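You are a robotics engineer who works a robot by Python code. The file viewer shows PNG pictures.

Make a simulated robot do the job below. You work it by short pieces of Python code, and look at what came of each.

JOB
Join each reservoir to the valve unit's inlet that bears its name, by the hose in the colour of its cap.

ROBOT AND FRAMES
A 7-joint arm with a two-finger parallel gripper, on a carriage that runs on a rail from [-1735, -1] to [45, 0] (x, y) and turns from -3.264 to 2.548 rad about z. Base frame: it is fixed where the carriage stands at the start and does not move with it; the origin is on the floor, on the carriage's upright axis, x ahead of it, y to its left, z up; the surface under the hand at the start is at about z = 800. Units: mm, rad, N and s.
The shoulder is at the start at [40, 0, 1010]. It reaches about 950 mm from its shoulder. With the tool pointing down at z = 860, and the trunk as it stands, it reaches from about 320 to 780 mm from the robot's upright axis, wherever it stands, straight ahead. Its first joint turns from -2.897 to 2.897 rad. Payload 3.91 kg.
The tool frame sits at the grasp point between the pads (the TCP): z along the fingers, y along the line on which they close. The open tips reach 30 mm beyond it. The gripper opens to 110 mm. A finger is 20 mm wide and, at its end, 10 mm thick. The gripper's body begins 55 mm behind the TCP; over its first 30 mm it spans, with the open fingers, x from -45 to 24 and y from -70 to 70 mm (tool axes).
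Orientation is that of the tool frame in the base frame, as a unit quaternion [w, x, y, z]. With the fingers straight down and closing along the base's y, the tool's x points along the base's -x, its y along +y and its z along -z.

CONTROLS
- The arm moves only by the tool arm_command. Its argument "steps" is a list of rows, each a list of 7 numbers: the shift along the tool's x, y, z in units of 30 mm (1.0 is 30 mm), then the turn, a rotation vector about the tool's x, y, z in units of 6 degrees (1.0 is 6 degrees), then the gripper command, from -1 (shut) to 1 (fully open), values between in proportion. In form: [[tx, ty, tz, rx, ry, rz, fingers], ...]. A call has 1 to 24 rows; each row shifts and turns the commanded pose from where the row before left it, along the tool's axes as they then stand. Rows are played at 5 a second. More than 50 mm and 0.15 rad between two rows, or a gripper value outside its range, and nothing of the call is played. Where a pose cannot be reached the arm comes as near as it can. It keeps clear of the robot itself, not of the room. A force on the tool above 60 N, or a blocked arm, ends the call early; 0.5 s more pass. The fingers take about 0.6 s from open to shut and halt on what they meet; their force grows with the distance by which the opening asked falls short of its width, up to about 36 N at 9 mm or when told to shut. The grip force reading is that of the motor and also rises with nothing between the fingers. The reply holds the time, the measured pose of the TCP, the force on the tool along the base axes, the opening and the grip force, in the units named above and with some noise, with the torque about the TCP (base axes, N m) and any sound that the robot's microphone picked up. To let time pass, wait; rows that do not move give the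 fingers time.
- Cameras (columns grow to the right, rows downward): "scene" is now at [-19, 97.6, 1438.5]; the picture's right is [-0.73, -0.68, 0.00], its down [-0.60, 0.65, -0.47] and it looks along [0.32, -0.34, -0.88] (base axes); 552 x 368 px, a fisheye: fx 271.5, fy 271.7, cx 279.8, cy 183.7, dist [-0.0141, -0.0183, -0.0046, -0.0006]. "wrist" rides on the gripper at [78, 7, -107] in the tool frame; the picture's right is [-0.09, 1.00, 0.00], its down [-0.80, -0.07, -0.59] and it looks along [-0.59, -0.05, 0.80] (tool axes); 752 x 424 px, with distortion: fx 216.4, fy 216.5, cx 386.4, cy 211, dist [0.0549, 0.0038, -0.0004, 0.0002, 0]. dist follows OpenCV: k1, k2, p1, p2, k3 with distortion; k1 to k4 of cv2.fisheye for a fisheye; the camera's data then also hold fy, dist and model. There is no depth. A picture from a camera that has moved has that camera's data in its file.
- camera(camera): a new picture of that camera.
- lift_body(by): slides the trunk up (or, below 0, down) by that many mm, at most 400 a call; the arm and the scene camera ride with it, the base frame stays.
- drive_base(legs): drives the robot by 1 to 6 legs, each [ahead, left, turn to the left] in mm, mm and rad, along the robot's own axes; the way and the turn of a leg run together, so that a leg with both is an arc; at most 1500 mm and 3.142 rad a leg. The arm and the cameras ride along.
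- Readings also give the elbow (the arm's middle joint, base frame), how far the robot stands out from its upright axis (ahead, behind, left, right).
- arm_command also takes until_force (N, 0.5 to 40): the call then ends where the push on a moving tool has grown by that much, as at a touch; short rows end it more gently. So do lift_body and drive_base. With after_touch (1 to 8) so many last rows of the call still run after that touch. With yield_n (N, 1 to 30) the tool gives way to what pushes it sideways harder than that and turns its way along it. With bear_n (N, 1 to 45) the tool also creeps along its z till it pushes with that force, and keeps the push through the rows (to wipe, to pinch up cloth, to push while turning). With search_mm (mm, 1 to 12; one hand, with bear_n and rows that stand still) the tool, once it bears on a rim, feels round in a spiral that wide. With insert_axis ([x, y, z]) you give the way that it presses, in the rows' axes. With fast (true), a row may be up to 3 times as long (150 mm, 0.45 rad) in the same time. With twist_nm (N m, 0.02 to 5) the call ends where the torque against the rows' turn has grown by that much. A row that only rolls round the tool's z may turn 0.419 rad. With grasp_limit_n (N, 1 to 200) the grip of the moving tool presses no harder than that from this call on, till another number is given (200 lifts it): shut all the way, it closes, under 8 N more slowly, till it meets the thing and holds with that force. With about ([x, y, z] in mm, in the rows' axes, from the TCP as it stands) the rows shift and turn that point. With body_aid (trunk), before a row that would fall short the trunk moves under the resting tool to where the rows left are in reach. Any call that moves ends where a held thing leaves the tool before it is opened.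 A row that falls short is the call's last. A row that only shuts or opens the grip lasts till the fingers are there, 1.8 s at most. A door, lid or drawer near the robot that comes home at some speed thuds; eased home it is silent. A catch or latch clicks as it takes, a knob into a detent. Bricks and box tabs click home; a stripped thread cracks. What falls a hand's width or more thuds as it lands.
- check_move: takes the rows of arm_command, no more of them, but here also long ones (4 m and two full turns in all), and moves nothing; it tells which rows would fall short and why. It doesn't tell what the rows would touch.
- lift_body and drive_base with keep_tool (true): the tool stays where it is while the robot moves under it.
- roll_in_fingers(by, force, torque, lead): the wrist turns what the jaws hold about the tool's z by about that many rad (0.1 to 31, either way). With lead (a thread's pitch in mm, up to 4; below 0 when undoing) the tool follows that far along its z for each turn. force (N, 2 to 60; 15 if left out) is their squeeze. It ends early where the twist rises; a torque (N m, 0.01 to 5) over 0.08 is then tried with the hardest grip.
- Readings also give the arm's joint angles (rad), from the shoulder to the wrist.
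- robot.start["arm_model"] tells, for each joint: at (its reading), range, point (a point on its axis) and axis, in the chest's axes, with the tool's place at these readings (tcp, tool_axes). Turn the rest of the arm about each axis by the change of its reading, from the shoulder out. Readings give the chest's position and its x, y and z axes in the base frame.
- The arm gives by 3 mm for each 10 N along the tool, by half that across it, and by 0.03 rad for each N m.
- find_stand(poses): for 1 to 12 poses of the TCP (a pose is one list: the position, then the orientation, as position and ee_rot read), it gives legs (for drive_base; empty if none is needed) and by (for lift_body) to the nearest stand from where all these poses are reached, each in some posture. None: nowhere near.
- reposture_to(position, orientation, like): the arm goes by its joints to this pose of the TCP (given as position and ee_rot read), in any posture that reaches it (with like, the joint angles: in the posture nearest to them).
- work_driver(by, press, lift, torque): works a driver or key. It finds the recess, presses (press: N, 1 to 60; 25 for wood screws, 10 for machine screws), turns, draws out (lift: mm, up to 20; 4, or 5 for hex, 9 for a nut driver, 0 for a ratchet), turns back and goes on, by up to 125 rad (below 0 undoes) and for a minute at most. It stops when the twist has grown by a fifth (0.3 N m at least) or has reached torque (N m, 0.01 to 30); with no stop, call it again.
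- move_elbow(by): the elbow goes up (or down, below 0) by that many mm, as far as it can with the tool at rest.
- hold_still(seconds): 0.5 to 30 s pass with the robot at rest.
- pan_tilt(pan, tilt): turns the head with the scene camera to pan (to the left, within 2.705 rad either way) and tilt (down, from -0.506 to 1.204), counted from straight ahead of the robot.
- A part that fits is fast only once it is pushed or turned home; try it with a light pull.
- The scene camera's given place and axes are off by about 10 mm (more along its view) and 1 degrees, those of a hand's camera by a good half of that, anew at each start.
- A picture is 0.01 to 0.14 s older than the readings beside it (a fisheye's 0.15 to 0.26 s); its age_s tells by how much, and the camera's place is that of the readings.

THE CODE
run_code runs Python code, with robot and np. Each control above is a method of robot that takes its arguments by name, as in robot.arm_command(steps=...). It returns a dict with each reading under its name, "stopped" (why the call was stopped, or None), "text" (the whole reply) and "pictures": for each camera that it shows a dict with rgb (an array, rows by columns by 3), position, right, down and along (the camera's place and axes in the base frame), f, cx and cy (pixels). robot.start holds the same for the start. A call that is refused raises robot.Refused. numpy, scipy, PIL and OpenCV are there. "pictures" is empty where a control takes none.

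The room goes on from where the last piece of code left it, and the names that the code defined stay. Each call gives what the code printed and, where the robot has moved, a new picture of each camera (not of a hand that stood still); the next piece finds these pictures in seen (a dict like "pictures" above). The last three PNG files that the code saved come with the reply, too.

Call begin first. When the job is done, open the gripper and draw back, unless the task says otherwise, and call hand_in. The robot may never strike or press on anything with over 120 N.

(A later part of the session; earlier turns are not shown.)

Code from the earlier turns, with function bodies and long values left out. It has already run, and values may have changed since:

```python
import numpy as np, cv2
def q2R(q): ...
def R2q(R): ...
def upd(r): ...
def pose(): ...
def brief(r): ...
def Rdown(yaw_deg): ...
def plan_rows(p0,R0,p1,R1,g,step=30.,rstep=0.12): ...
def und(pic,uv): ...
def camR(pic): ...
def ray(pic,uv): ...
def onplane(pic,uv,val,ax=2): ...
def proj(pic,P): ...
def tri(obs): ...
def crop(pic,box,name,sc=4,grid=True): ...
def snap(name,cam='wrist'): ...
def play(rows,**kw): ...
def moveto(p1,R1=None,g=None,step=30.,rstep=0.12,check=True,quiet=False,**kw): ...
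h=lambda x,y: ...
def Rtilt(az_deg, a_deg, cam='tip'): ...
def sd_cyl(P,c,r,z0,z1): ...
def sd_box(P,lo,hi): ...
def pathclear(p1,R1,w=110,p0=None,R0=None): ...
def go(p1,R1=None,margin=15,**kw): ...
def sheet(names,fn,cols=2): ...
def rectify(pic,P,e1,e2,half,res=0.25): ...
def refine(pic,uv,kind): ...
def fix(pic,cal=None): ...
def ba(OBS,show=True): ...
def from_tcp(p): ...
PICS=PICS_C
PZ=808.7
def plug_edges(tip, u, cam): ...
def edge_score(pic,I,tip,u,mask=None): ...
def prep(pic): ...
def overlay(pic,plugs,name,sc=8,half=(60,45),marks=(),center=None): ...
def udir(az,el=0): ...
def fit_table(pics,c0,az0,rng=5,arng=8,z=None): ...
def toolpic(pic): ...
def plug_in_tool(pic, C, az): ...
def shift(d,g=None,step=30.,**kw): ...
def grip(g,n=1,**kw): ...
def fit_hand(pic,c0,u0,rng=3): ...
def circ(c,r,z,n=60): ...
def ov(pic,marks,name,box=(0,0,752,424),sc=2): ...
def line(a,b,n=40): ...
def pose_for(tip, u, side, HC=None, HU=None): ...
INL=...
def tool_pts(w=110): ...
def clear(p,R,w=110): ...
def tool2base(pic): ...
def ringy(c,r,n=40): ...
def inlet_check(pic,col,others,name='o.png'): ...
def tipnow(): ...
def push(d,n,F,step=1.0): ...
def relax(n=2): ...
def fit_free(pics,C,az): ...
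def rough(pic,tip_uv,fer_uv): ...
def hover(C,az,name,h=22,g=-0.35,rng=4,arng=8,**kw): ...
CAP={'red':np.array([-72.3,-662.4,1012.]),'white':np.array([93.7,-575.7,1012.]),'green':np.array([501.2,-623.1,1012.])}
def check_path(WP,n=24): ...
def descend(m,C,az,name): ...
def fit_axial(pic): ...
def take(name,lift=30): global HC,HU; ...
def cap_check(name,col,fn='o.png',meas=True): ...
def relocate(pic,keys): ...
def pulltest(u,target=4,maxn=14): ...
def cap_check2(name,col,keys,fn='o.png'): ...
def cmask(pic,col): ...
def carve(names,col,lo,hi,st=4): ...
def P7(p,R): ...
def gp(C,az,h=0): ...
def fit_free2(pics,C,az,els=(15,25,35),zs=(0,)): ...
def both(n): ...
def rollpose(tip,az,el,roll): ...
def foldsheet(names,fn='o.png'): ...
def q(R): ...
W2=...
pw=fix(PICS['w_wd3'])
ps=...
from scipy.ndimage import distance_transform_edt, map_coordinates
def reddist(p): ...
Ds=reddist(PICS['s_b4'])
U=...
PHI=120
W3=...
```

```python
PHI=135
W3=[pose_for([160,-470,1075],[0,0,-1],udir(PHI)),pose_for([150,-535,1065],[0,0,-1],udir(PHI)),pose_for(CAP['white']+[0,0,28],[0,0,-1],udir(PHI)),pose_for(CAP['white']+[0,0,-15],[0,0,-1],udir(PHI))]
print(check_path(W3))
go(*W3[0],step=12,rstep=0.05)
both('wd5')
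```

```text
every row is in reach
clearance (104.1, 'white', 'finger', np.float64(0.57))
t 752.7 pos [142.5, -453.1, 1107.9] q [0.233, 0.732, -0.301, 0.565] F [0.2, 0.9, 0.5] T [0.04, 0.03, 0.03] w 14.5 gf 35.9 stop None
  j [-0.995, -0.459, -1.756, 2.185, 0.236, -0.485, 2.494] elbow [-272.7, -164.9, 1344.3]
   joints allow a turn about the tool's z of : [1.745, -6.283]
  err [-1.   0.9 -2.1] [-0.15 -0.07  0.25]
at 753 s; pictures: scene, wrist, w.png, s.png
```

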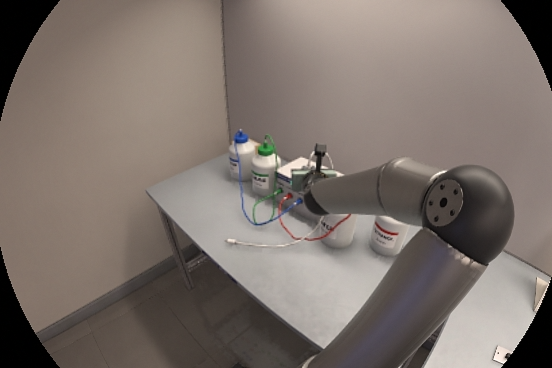

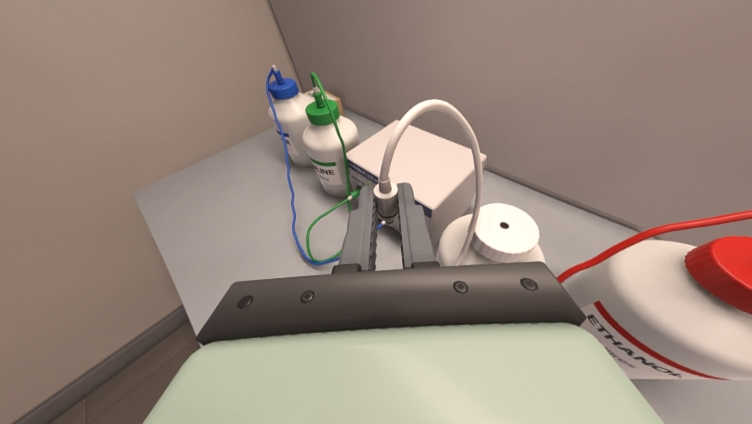

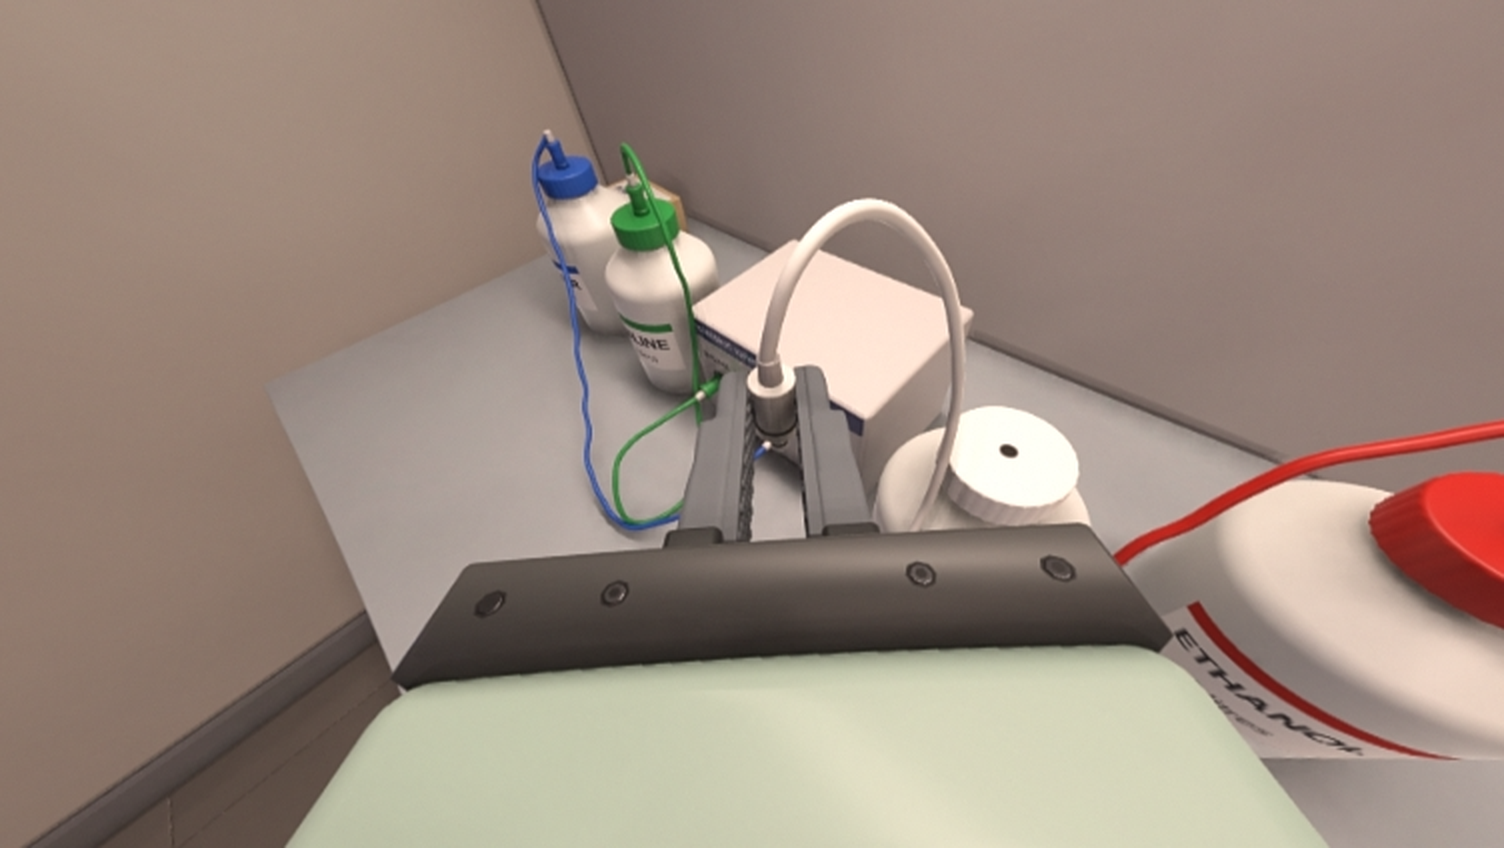

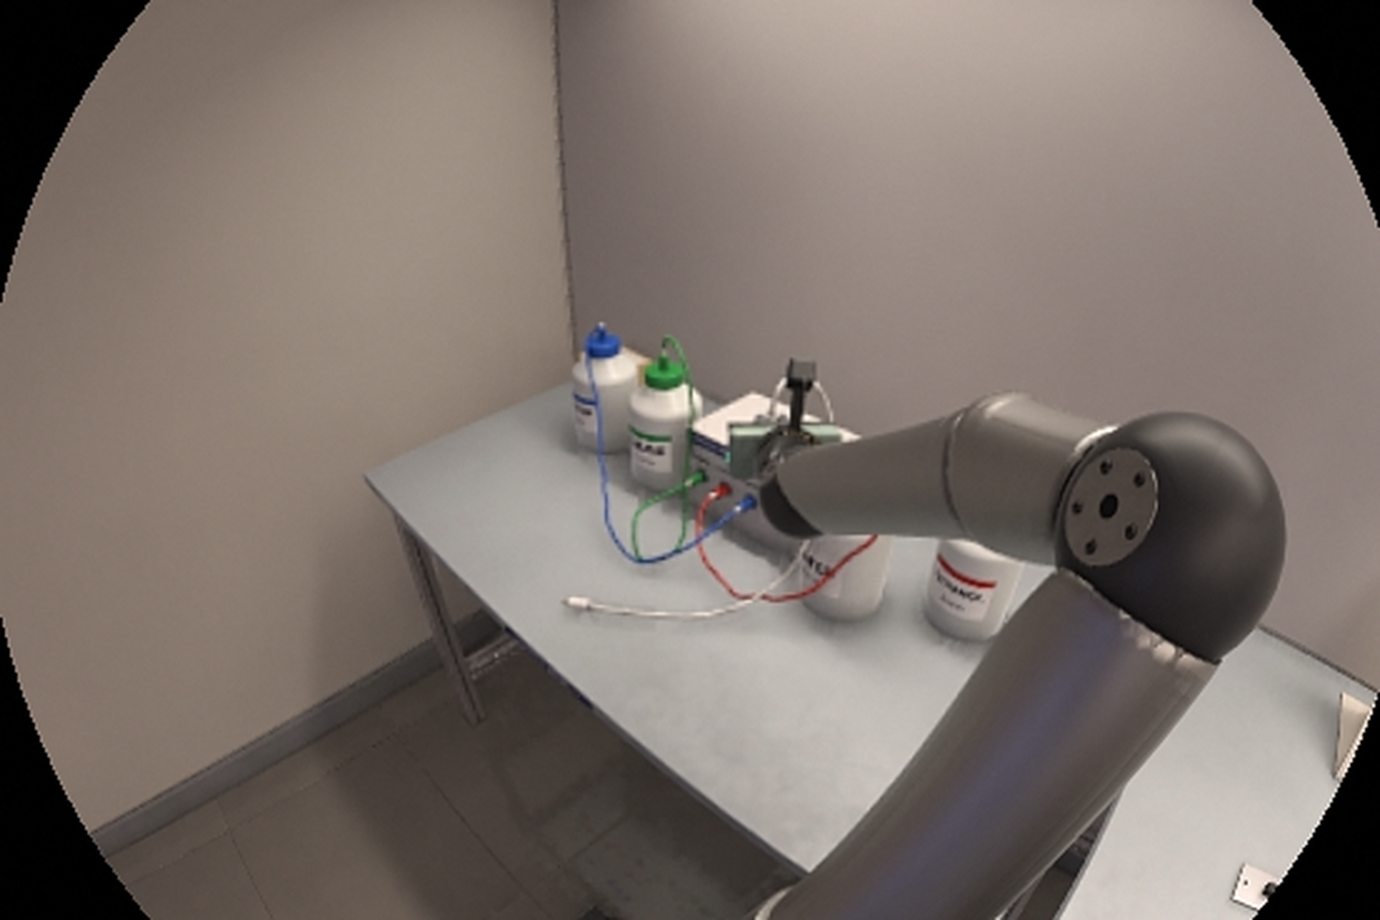

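```python
W3=[pose_for([225,-490,1075],[0,0,-1],udir(PHI)),pose_for([205,-530,1075],[0,0,-1],udir(PHI))]
print(check_path(W3))
for w in W3: go(*w,step=10,rstep=0.05)
both('wd6')
```

```text
every row is in reach
clearance (104.9, 'white', 'body', np.float64(0.97))
t 754.5 pos [209.9, -473.3, 1110.9] q [0.232, 0.733, -0.303, 0.563] F [-0.4, 0.9, 0.1] T [0.02, 0.0, 0.0] w 14.5 gf 35.9 stop None
  j [-1.351, -0.485, -2.009, 2.007, 0.396, -0.482, 2.381] elbow [-220.4, -192.7, 1334.6]
   joints allow a turn about the tool's z of : [1.745, -5.934]
  err [1.4 0.7 0.9] [0.16 0.08 0.13]
clearance (77.2, 'white', 'body', np.float64(1.0))
t 755.9 pos [187.7, -514.5, 1111.1] q [0.232, 0.733, -0.303, 0.563] F [0.2, -0.1, -1.0] T [0.02, 0.05, -0.01] w 14.5 gf 36.4 stop None
  j [-1.283, -0.56, -1.997, 1.941, 0.328, -0.415, 2.349] elbow [-238.6, -217.0, 1321.7]
   joints allow a turn about the tool's z of : [1.92, -6.109]
  err [-0.8 -0.5  1.1] [0.16 0.08 0.13]
at 756 s; pictures: scene, wrist, w.png, s.png
```

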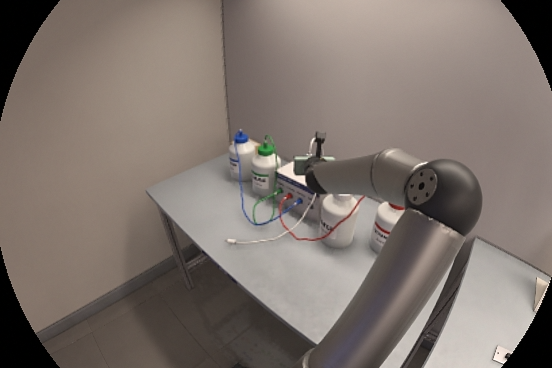

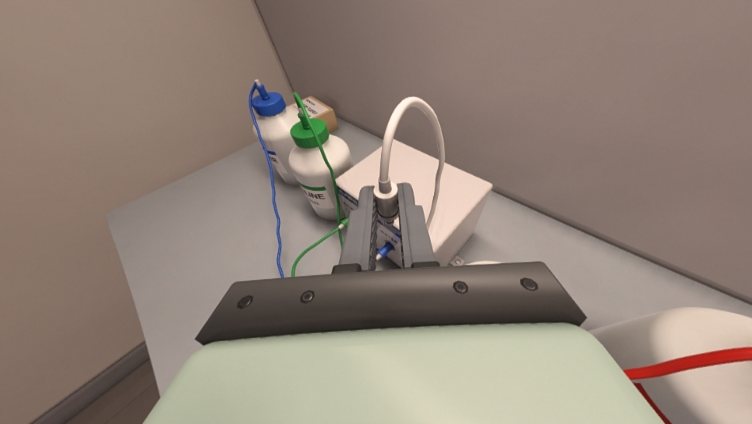

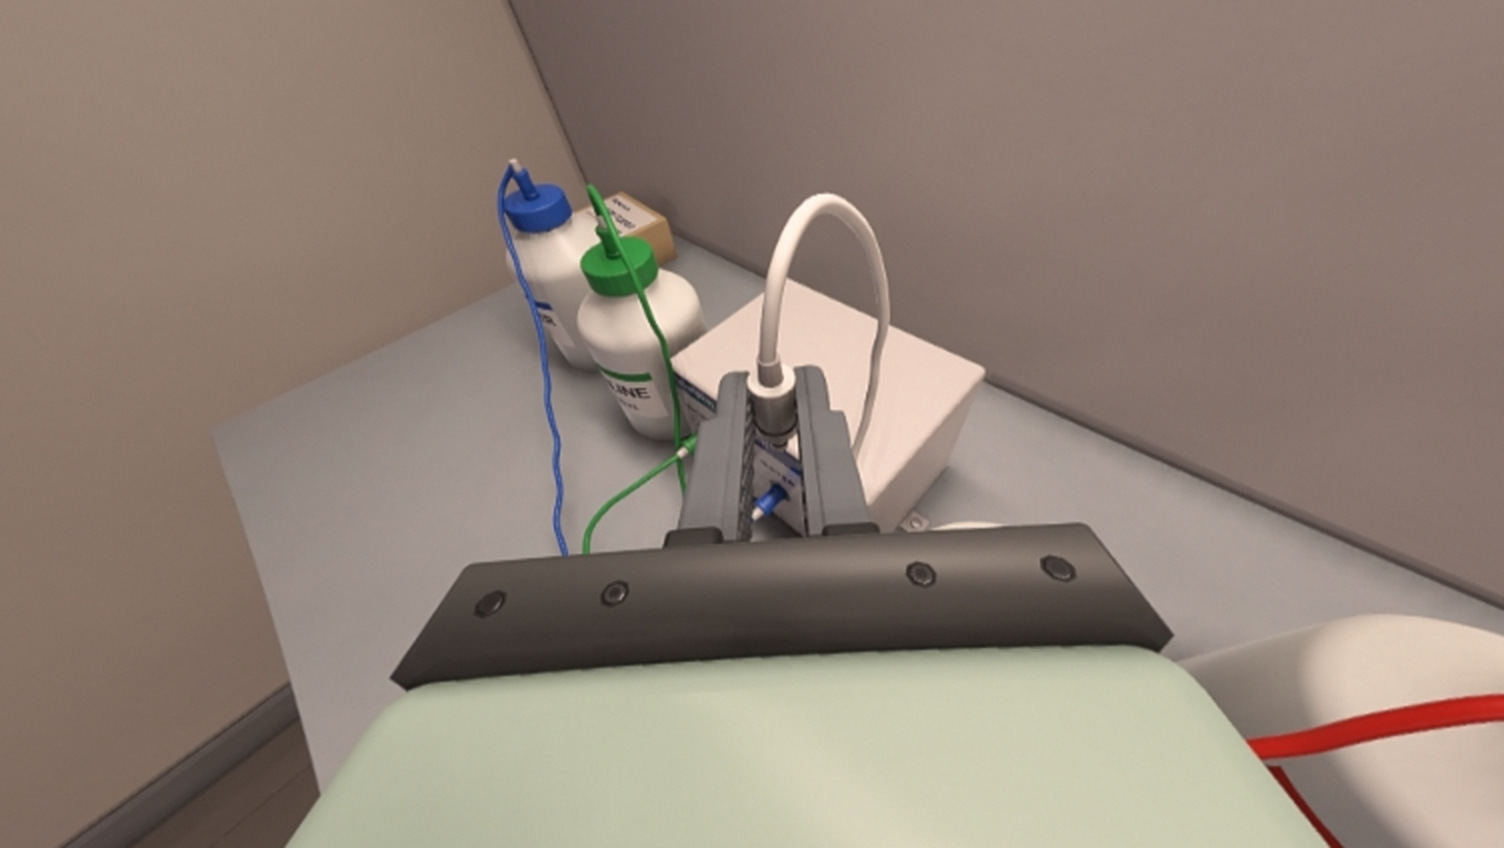

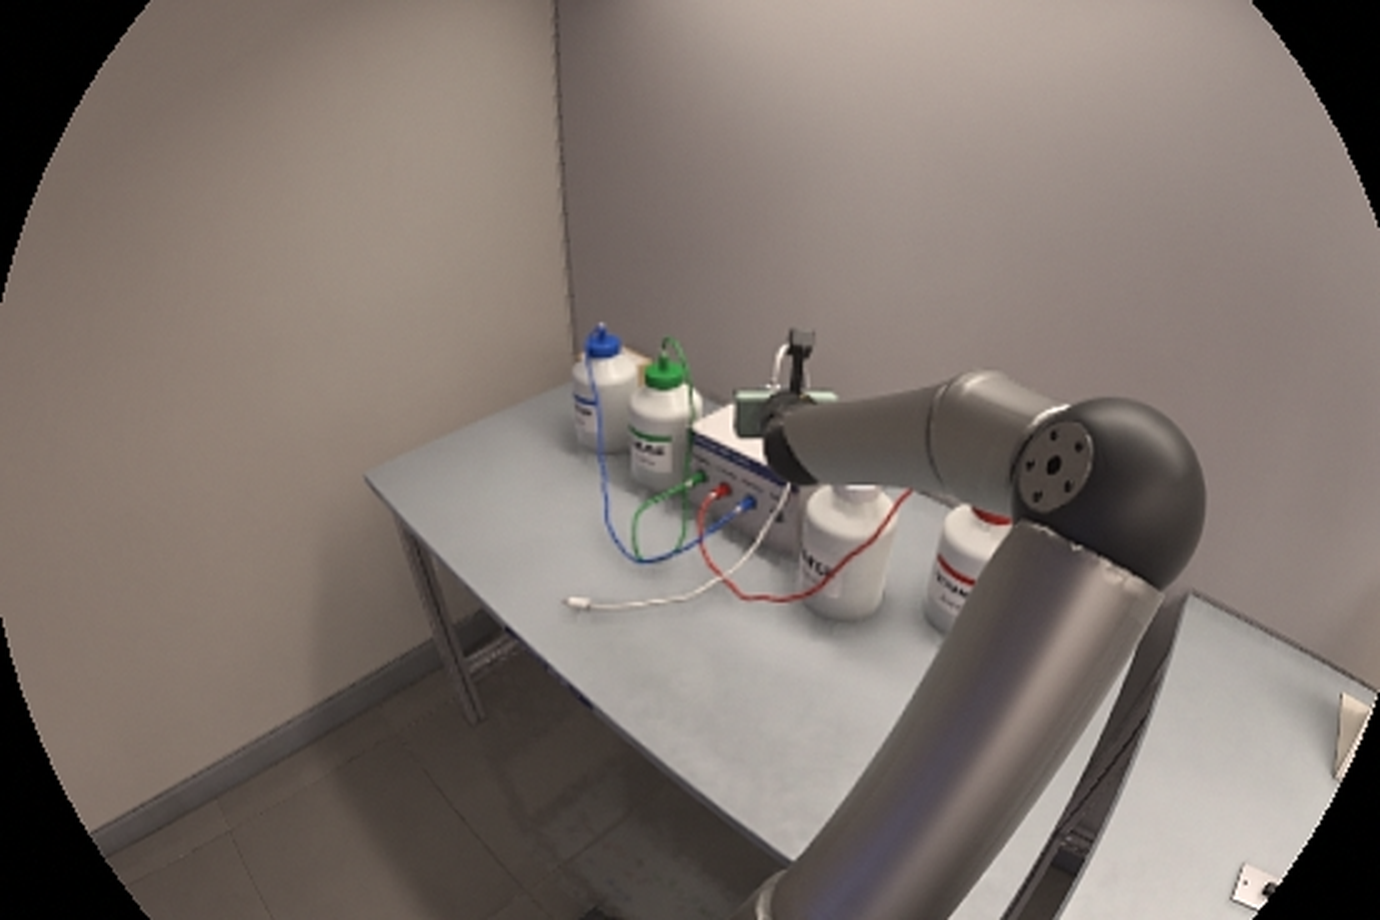

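```python
PHI=130
W3=[pose_for([130,-560,1065],[0,0,-1],udir(PHI)),pose_for(CAP['white']+[0,0,30],[0,0,-1],udir(PHI))]
print(check_path(W3+[pose_for(CAP['white']+[0,0,-15],[0,0,-1],udir(PHI))]))
for w in W3: go(*w,step=10,rstep=0.05)
e=cap_check('wc1','white')
both('wd7')
```

```text
every row is in reach
clearance (70.2, 'white', 'finger', np.float64(1.0))
t 758.0 pos [115.0, -541.1, 1099.1] q [0.259, 0.717, -0.336, 0.554] F [0.1, -0.2, -0.2] T [-0.01, 0.02, -0.04] w 14.5 gf 35.8 stop None
  j [-1.087, -0.574, -1.934, 2.014, 0.243, -0.442, 2.4] elbow [-273.6, -208.8, 1315.9]
   joints allow a turn about the tool's z of : [1.92, -6.109]
  err [-0.   1.5 -0.9] [-0.09 -0.14 -0.18]
clearance (47.2, 'white', 'finger', np.float64(1.0))
t 759.2 pos [78.8, -559.2, 1077.5] q [0.259, 0.717, -0.336, 0.553] F [-0.4, 0.4, -0.1] T [0.03, 0.04, 0.02] w 14.5 gf 35.8 stop None
  j [-1.0, -0.654, -1.916, 2.032, 0.119, -0.438, 2.416] elbow [-308.9, -221.1, 1299.9]
   joints allow a turn about the tool's z of : [1.92, -6.283]
  err [ 0.1 -0.9  0.5] [-0.05 -0.06 -0.21]
socket [  92.6 -576.7 1012. ] r 4.3
tip - socket [-1.4  0.2 31. ] axis [ 0. -0. -1.]
at 759 s; pictures: scene, wrist, o.png, w.png, s.png
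```

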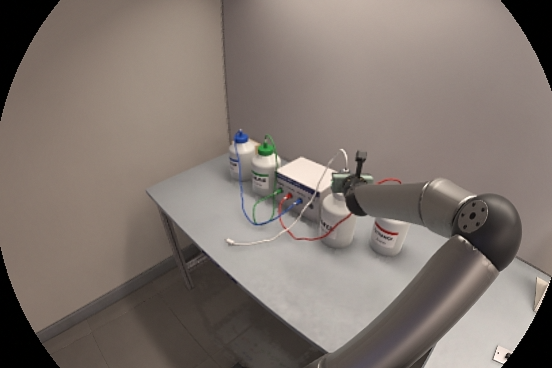

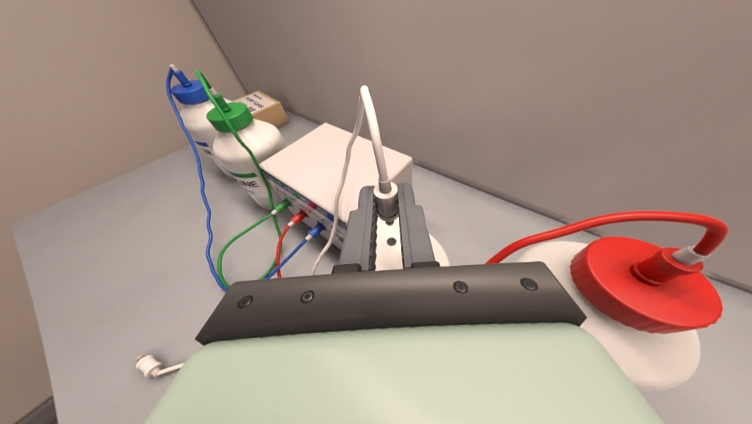

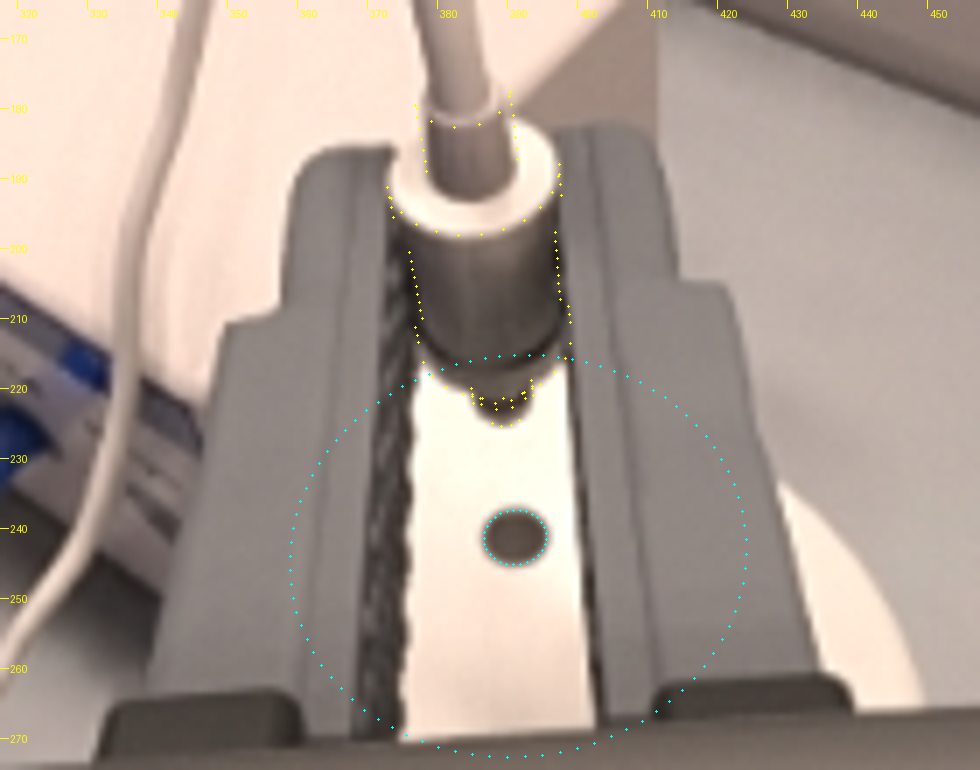

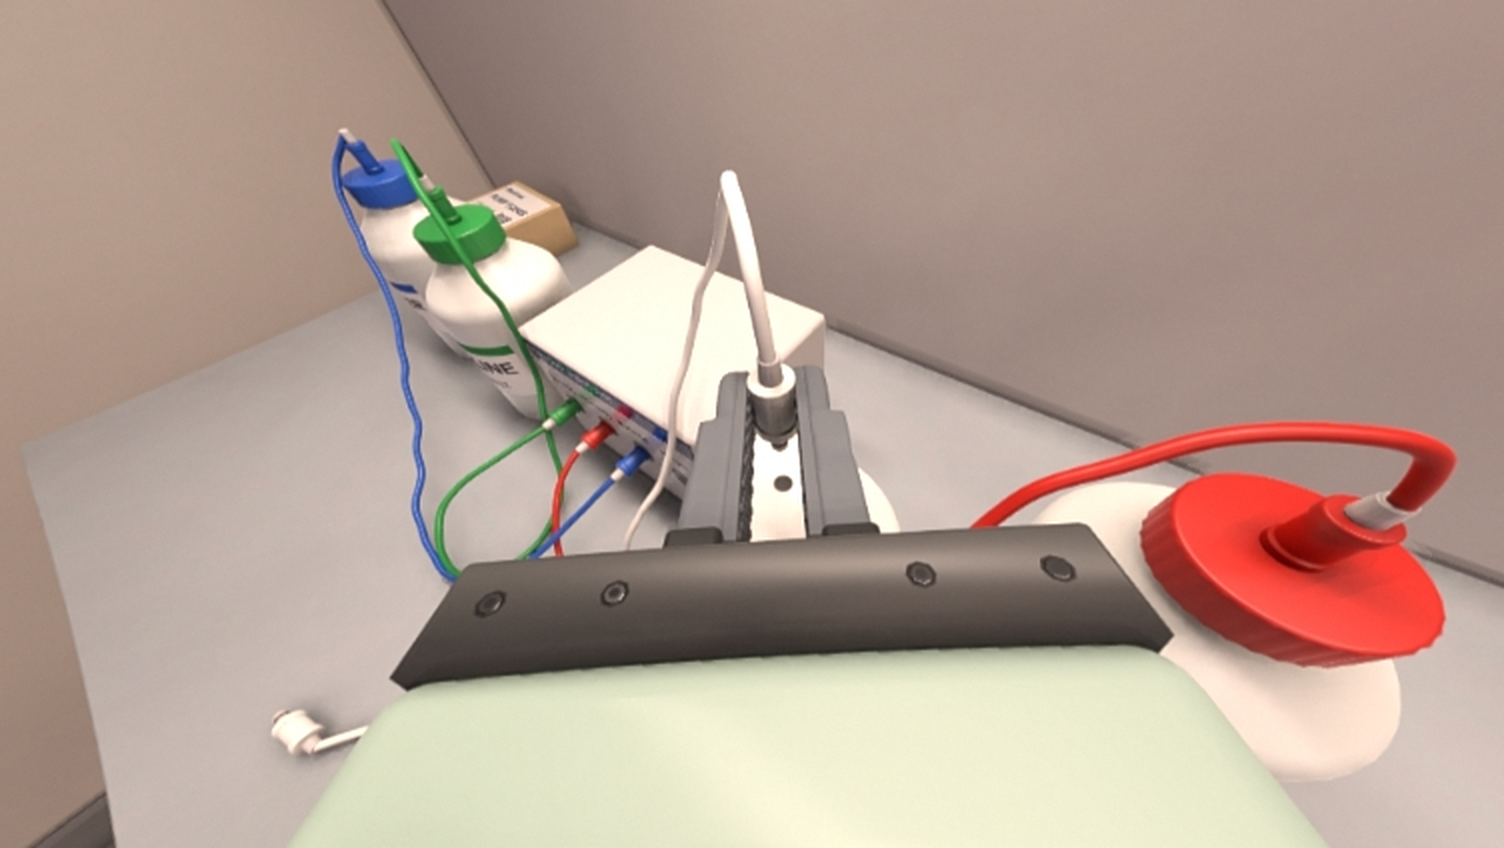

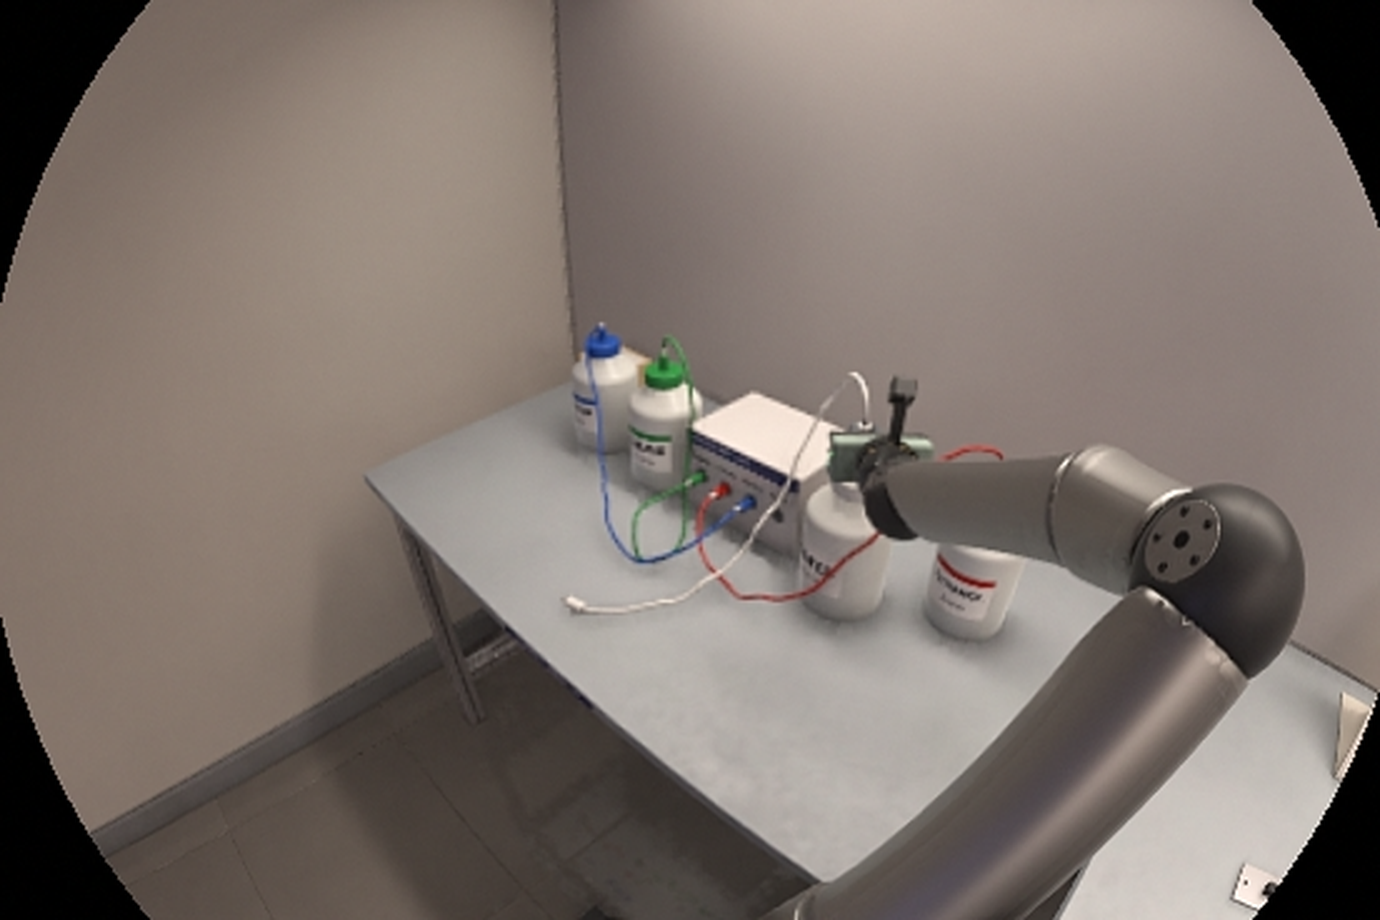

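```python
shift([-e[0],-e[1],8-e[2]],step=5)
e=cap_check('wc2','white'); print(tipnow().round(1))
```

```text
socket [  94.5 -576.9 1012. ] r 4.4
tip - socket [ 0.2 -0.5  7.2] axis [ 0.002 -0.    -1.   ]
[  95.3 -577.4 1019.9]
at 761 s; pictures: scene, wrist, o.png
```

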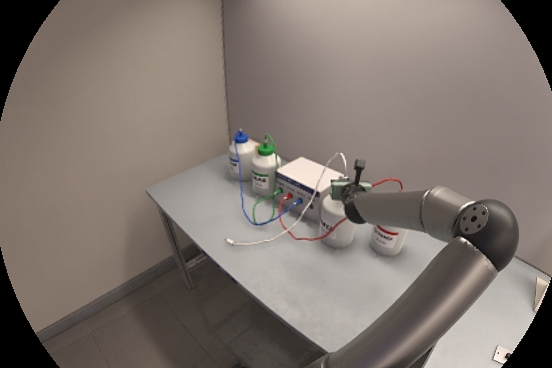

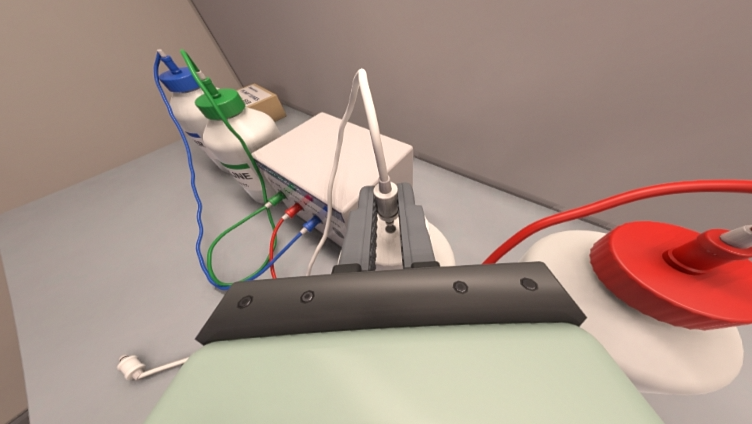

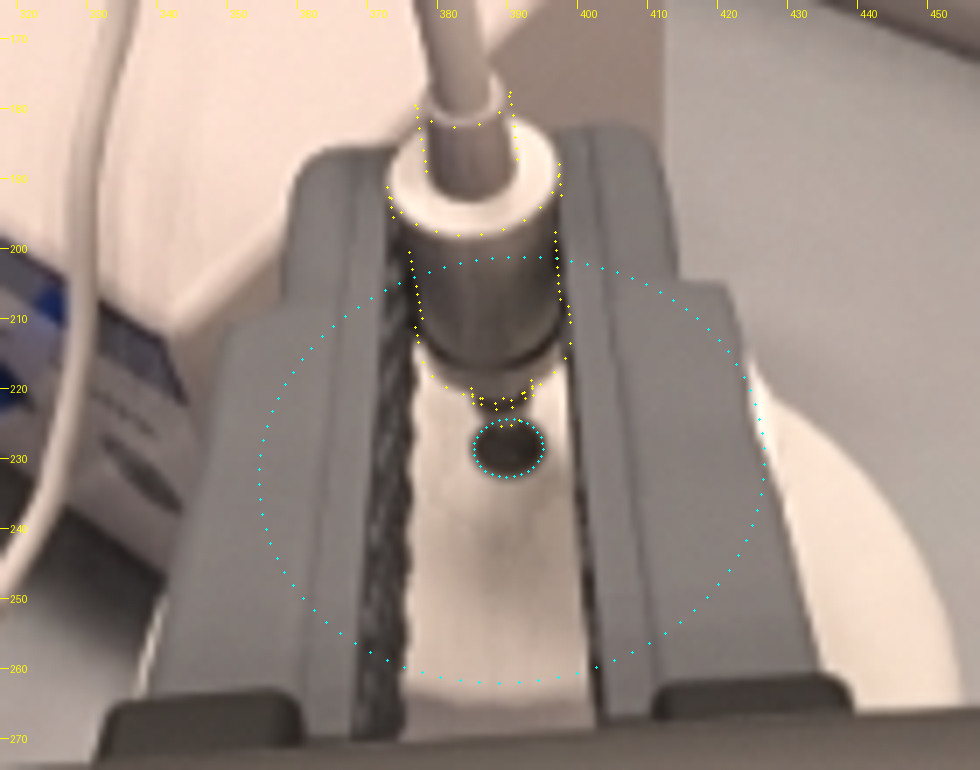

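```python
print('far plug',onplane(fix(PICS['wc2']),[(130,366),(138,377)],PZ).round(0))
shift([-e[0]*0.7,-e[1]*0.7,-4],step=2)
push([0,0,-1],15,11)
snap('wc3'); crop(PICS['wc3'],(320,160,460,275),'o2.png',7)
```

```text
far plug [[ 350. -292.  809.]
 [ 326. -295.  809.]]
tip [  96.1 -577.2 1002.6] F [-1.3, 3.9, 7.5] mean [-1.1, 2.91, 7.64] T [0.0, -0.05, 0.0] w 14.5 []
at 766 s; pictures: scene, wrist, o2.png
```

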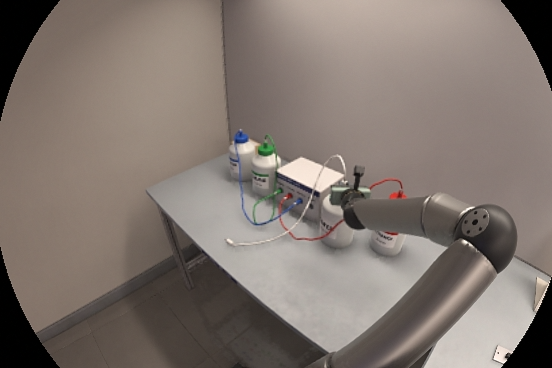

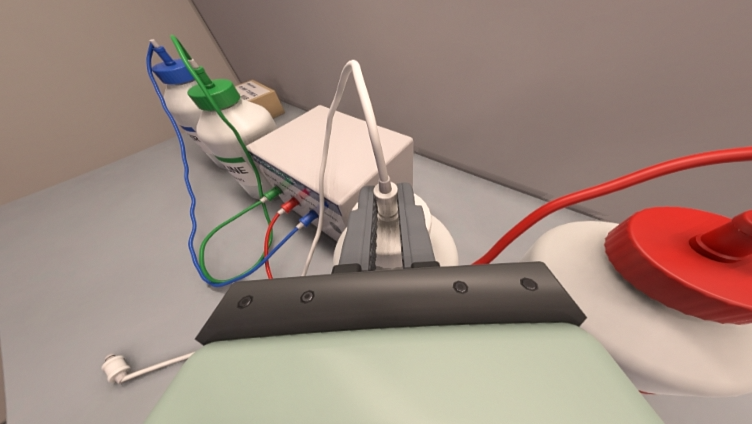

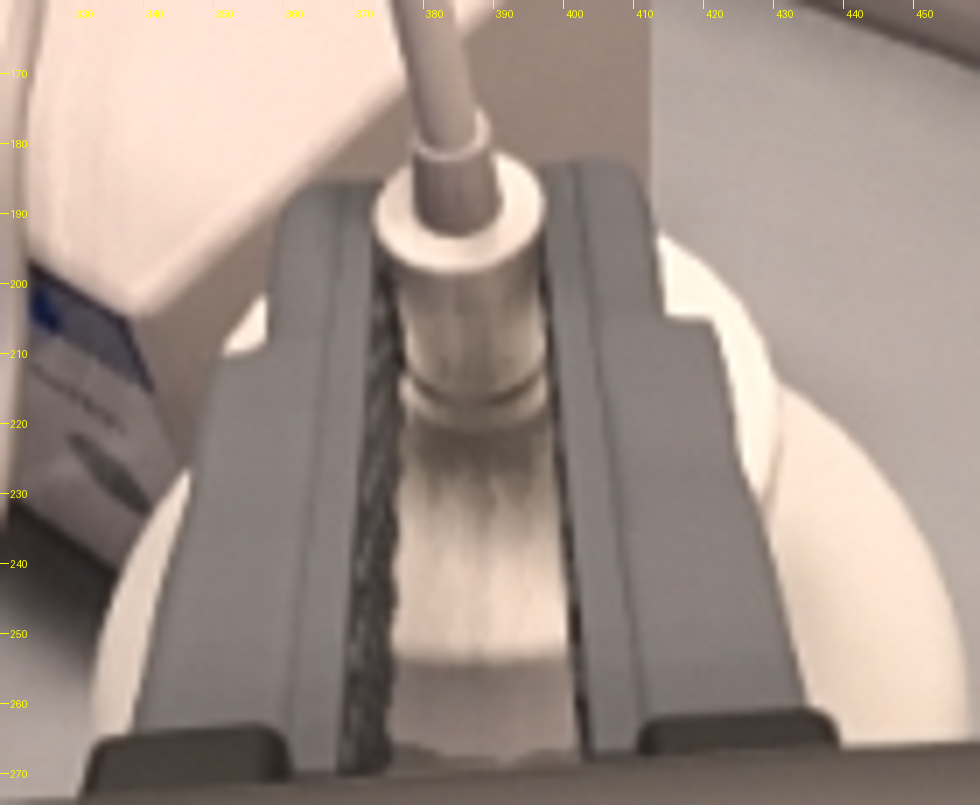

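```python
shift([-0.3,0.9,0],step=1)
push([0,0,-1],7,12)
snap('wc4'); crop(PICS['wc4'],(320,160,460,275),'o2.png',7)
```

```text
tip [  95.4 -576.9  998.3] F [0.4, 0.1, 13.2] mean [0.42, 0.62, 12.81] T [-0.19, -0.19, 0.02] w 14.5 ['heard: snap']
at 768 s; pictures: scene, wrist, o2.png
```

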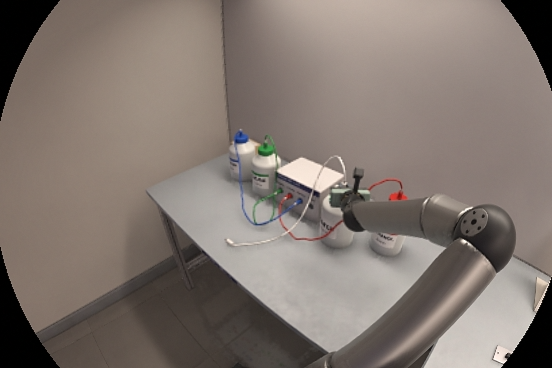

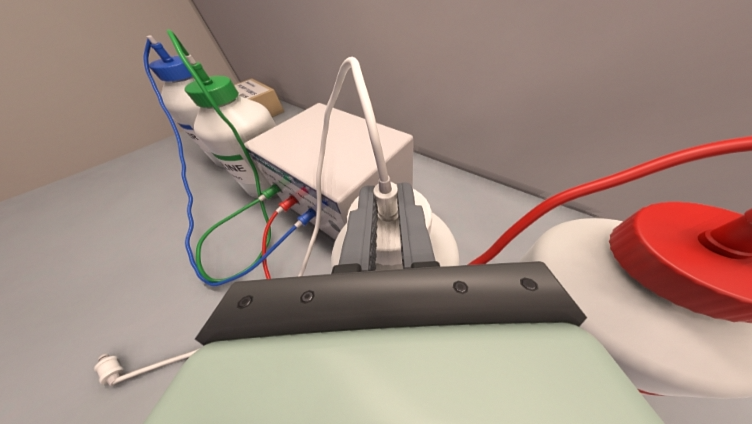

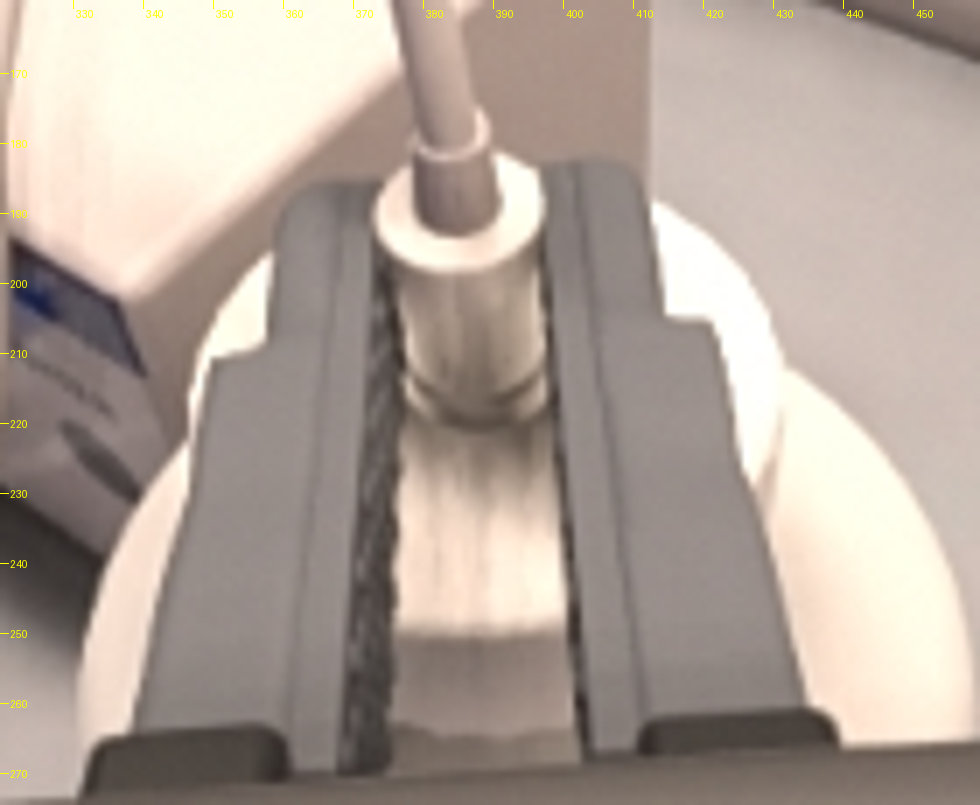

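```python
f=pulltest([0,0,-1])
if f>3.5:
    relax(3); grip(-0.45,2)
    r=shift(udir(PHI)*30+[0,0,8],step=8,until_force=4); brief(r)
    r=shift(udir(PHI)*50+[0,0,35],step=15); brief(r)
both('wc5')
```

```text
pull 6.6 N; tip moved out 0.14 [0.02, 0.25, -6.64]
relaxed [0.42, -0.15, -2.65] [  94.4 -576.   998.5]
t 777.9 pos [62.1, -535.5, 1041.3] q [0.258, 0.719, -0.336, 0.551] F [1.0, 1.4, 0.1] T [-0.01, 0.01, -0.01] w 30.3 gf 0.1 stop None
  j [-0.944, -0.712, -1.895, 2.15, 0.066, -0.541, 2.398] elbow [-331.6, -231.6, 1288.1]
   joints allow a turn about the tool's z of : [1.745, -6.109]
t 779.3 pos [28.6, -498.4, 1077.4] q [0.259, 0.719, -0.336, 0.551] F [0.2, -0.6, 0.2] T [0.03, -0.02, -0.03] w 30.3 gf 0.1 stop None
  j [-0.702, -0.586, -1.712, 2.264, 0.028, -0.48, 2.517] elbow [-348.1, -167.3, 1319.8]
   joints allow a turn about the tool's z of : [0.0, -6.283]
at 779 s; pictures: scene, wrist, w.png, s.png
```

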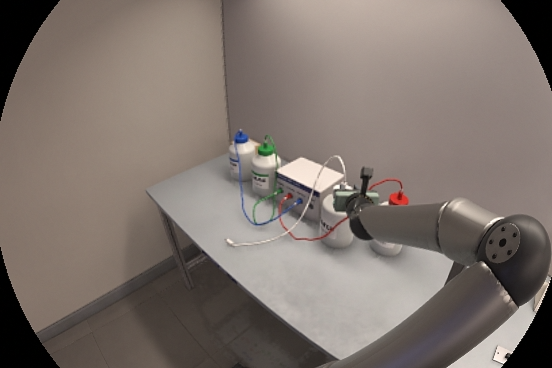

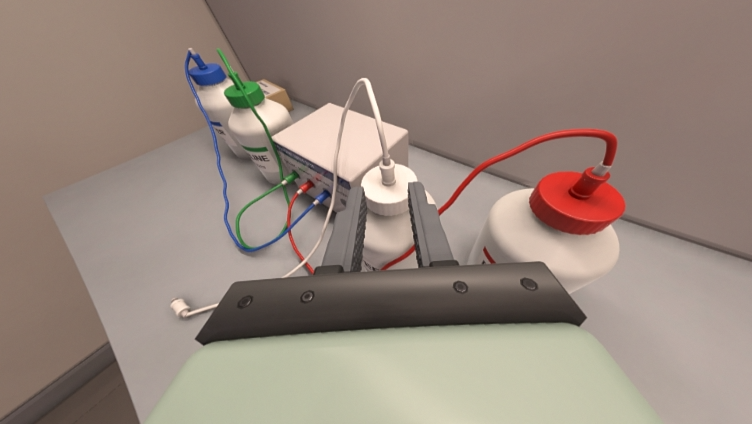

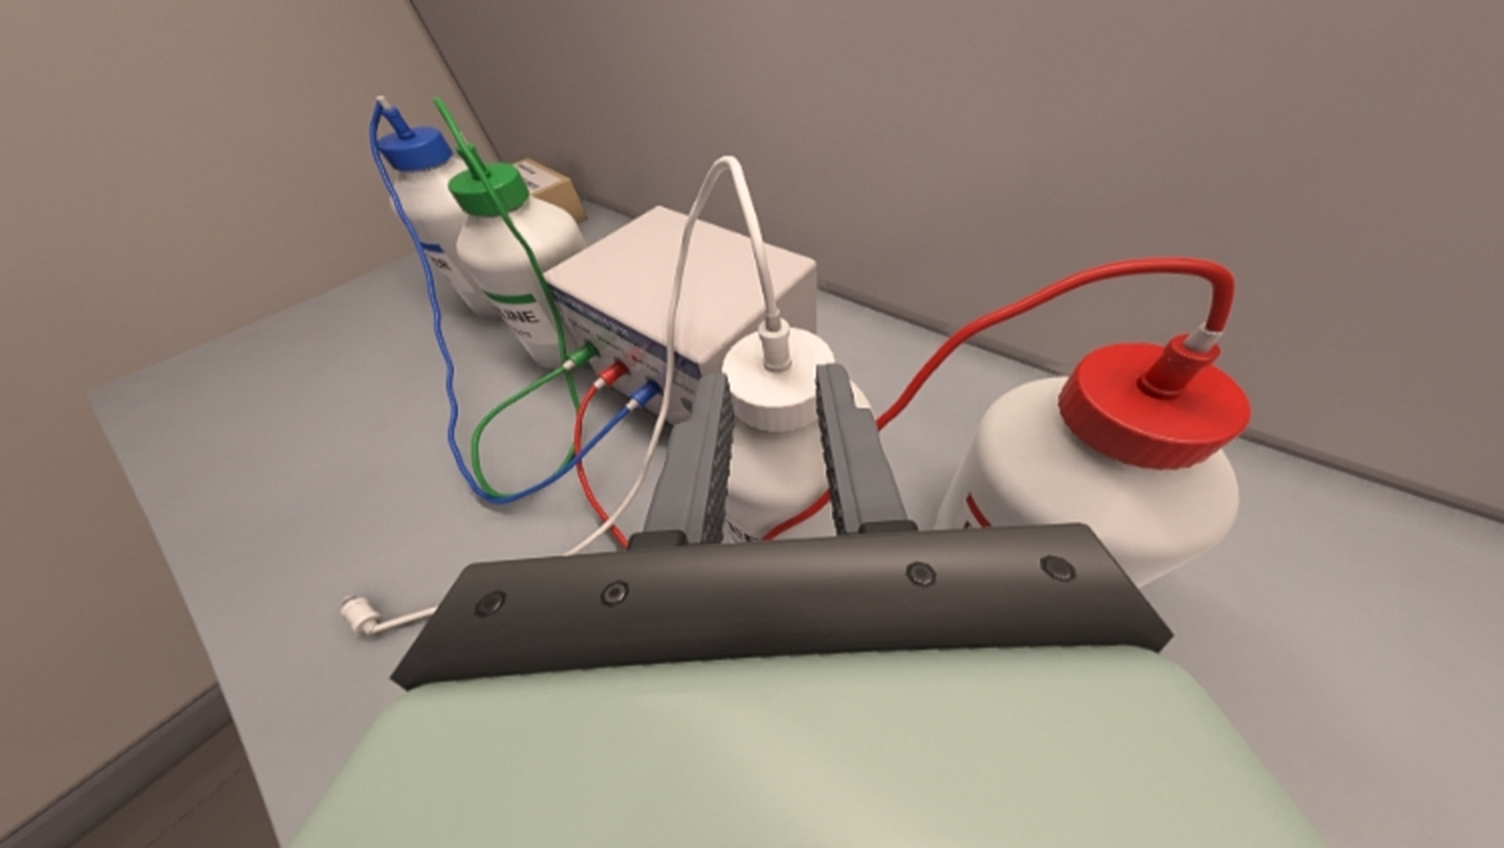

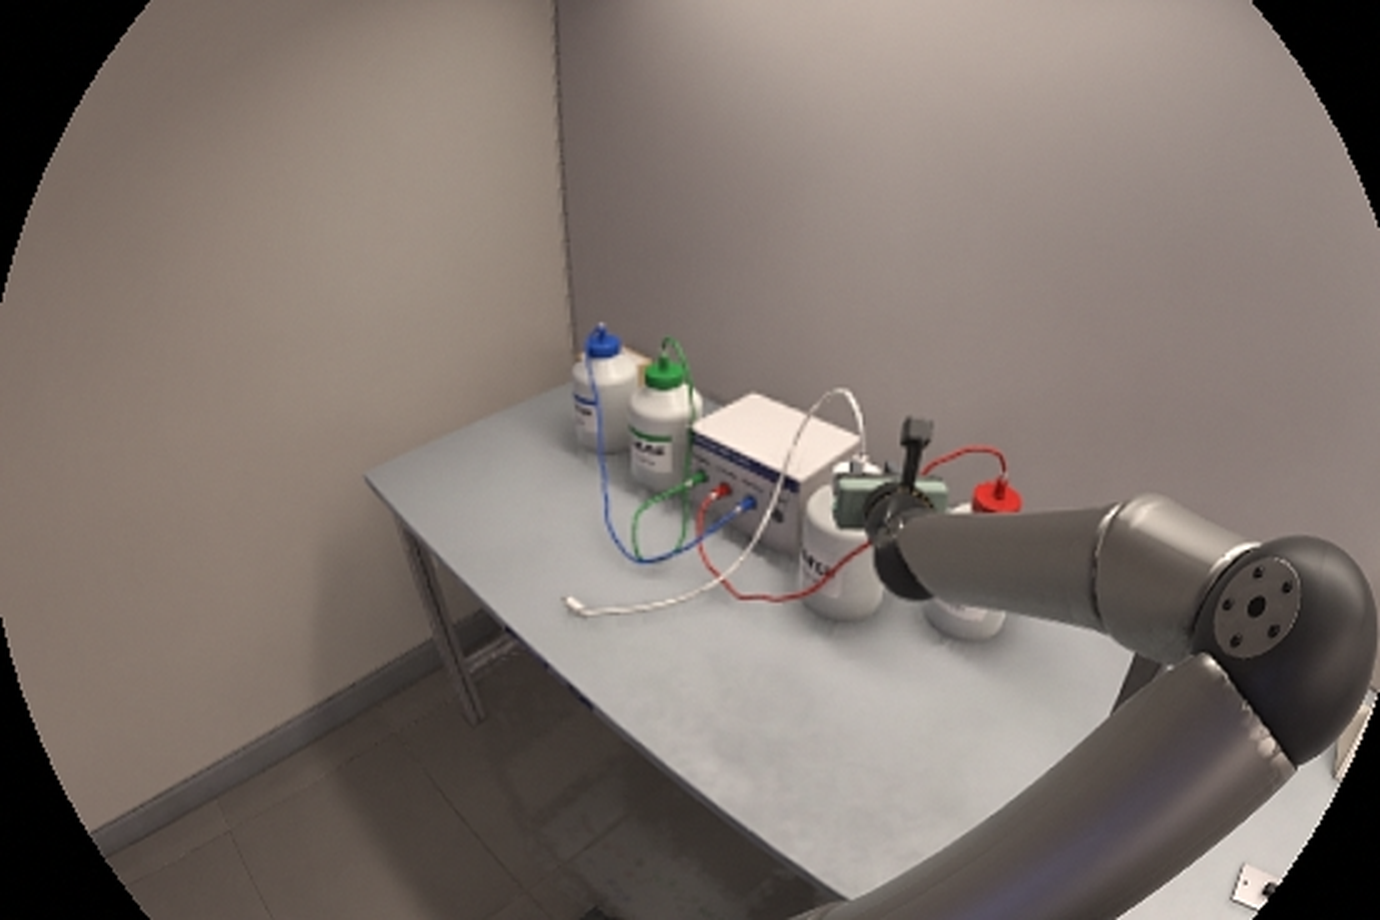

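```python
pic=fix(PICS['w_wc5']); Cf,azf=rough(pic,(172.5,299),(185,316)); print(Cf,azf)
W4=[(np.array([-60,-420,1130.]),Rtilt(160,-40,'hose')),(np.array([0,-360,1100.]),Rtilt(200,0,'hose')),(np.array([200,-310,1080.]),Rtilt(280,0,'hose')),(np.array([345,-290,980.]),Rtilt(355,15,'hose'))]
print(check_path(W4))
```

```text
len 49.2
[ 347.79942976 -288.53247384  808.7       ] 1.5265288159807413
would fall short: row 1, 2, 3, 4, 5, 6, 7, 8, 9, 10, 11, 12, 13, 14, 15, 16, 17, 18, 19, 20, 21, 22, 23, 24 (row 1: the arm would meet the robot's body; short by 22.0 mm and 0.14 rad; another posture of the arm reaches the last pose; with body_aid the robot looks for a place from which the rows are in reach)
at 779 s; pictures: scene, wrist
```

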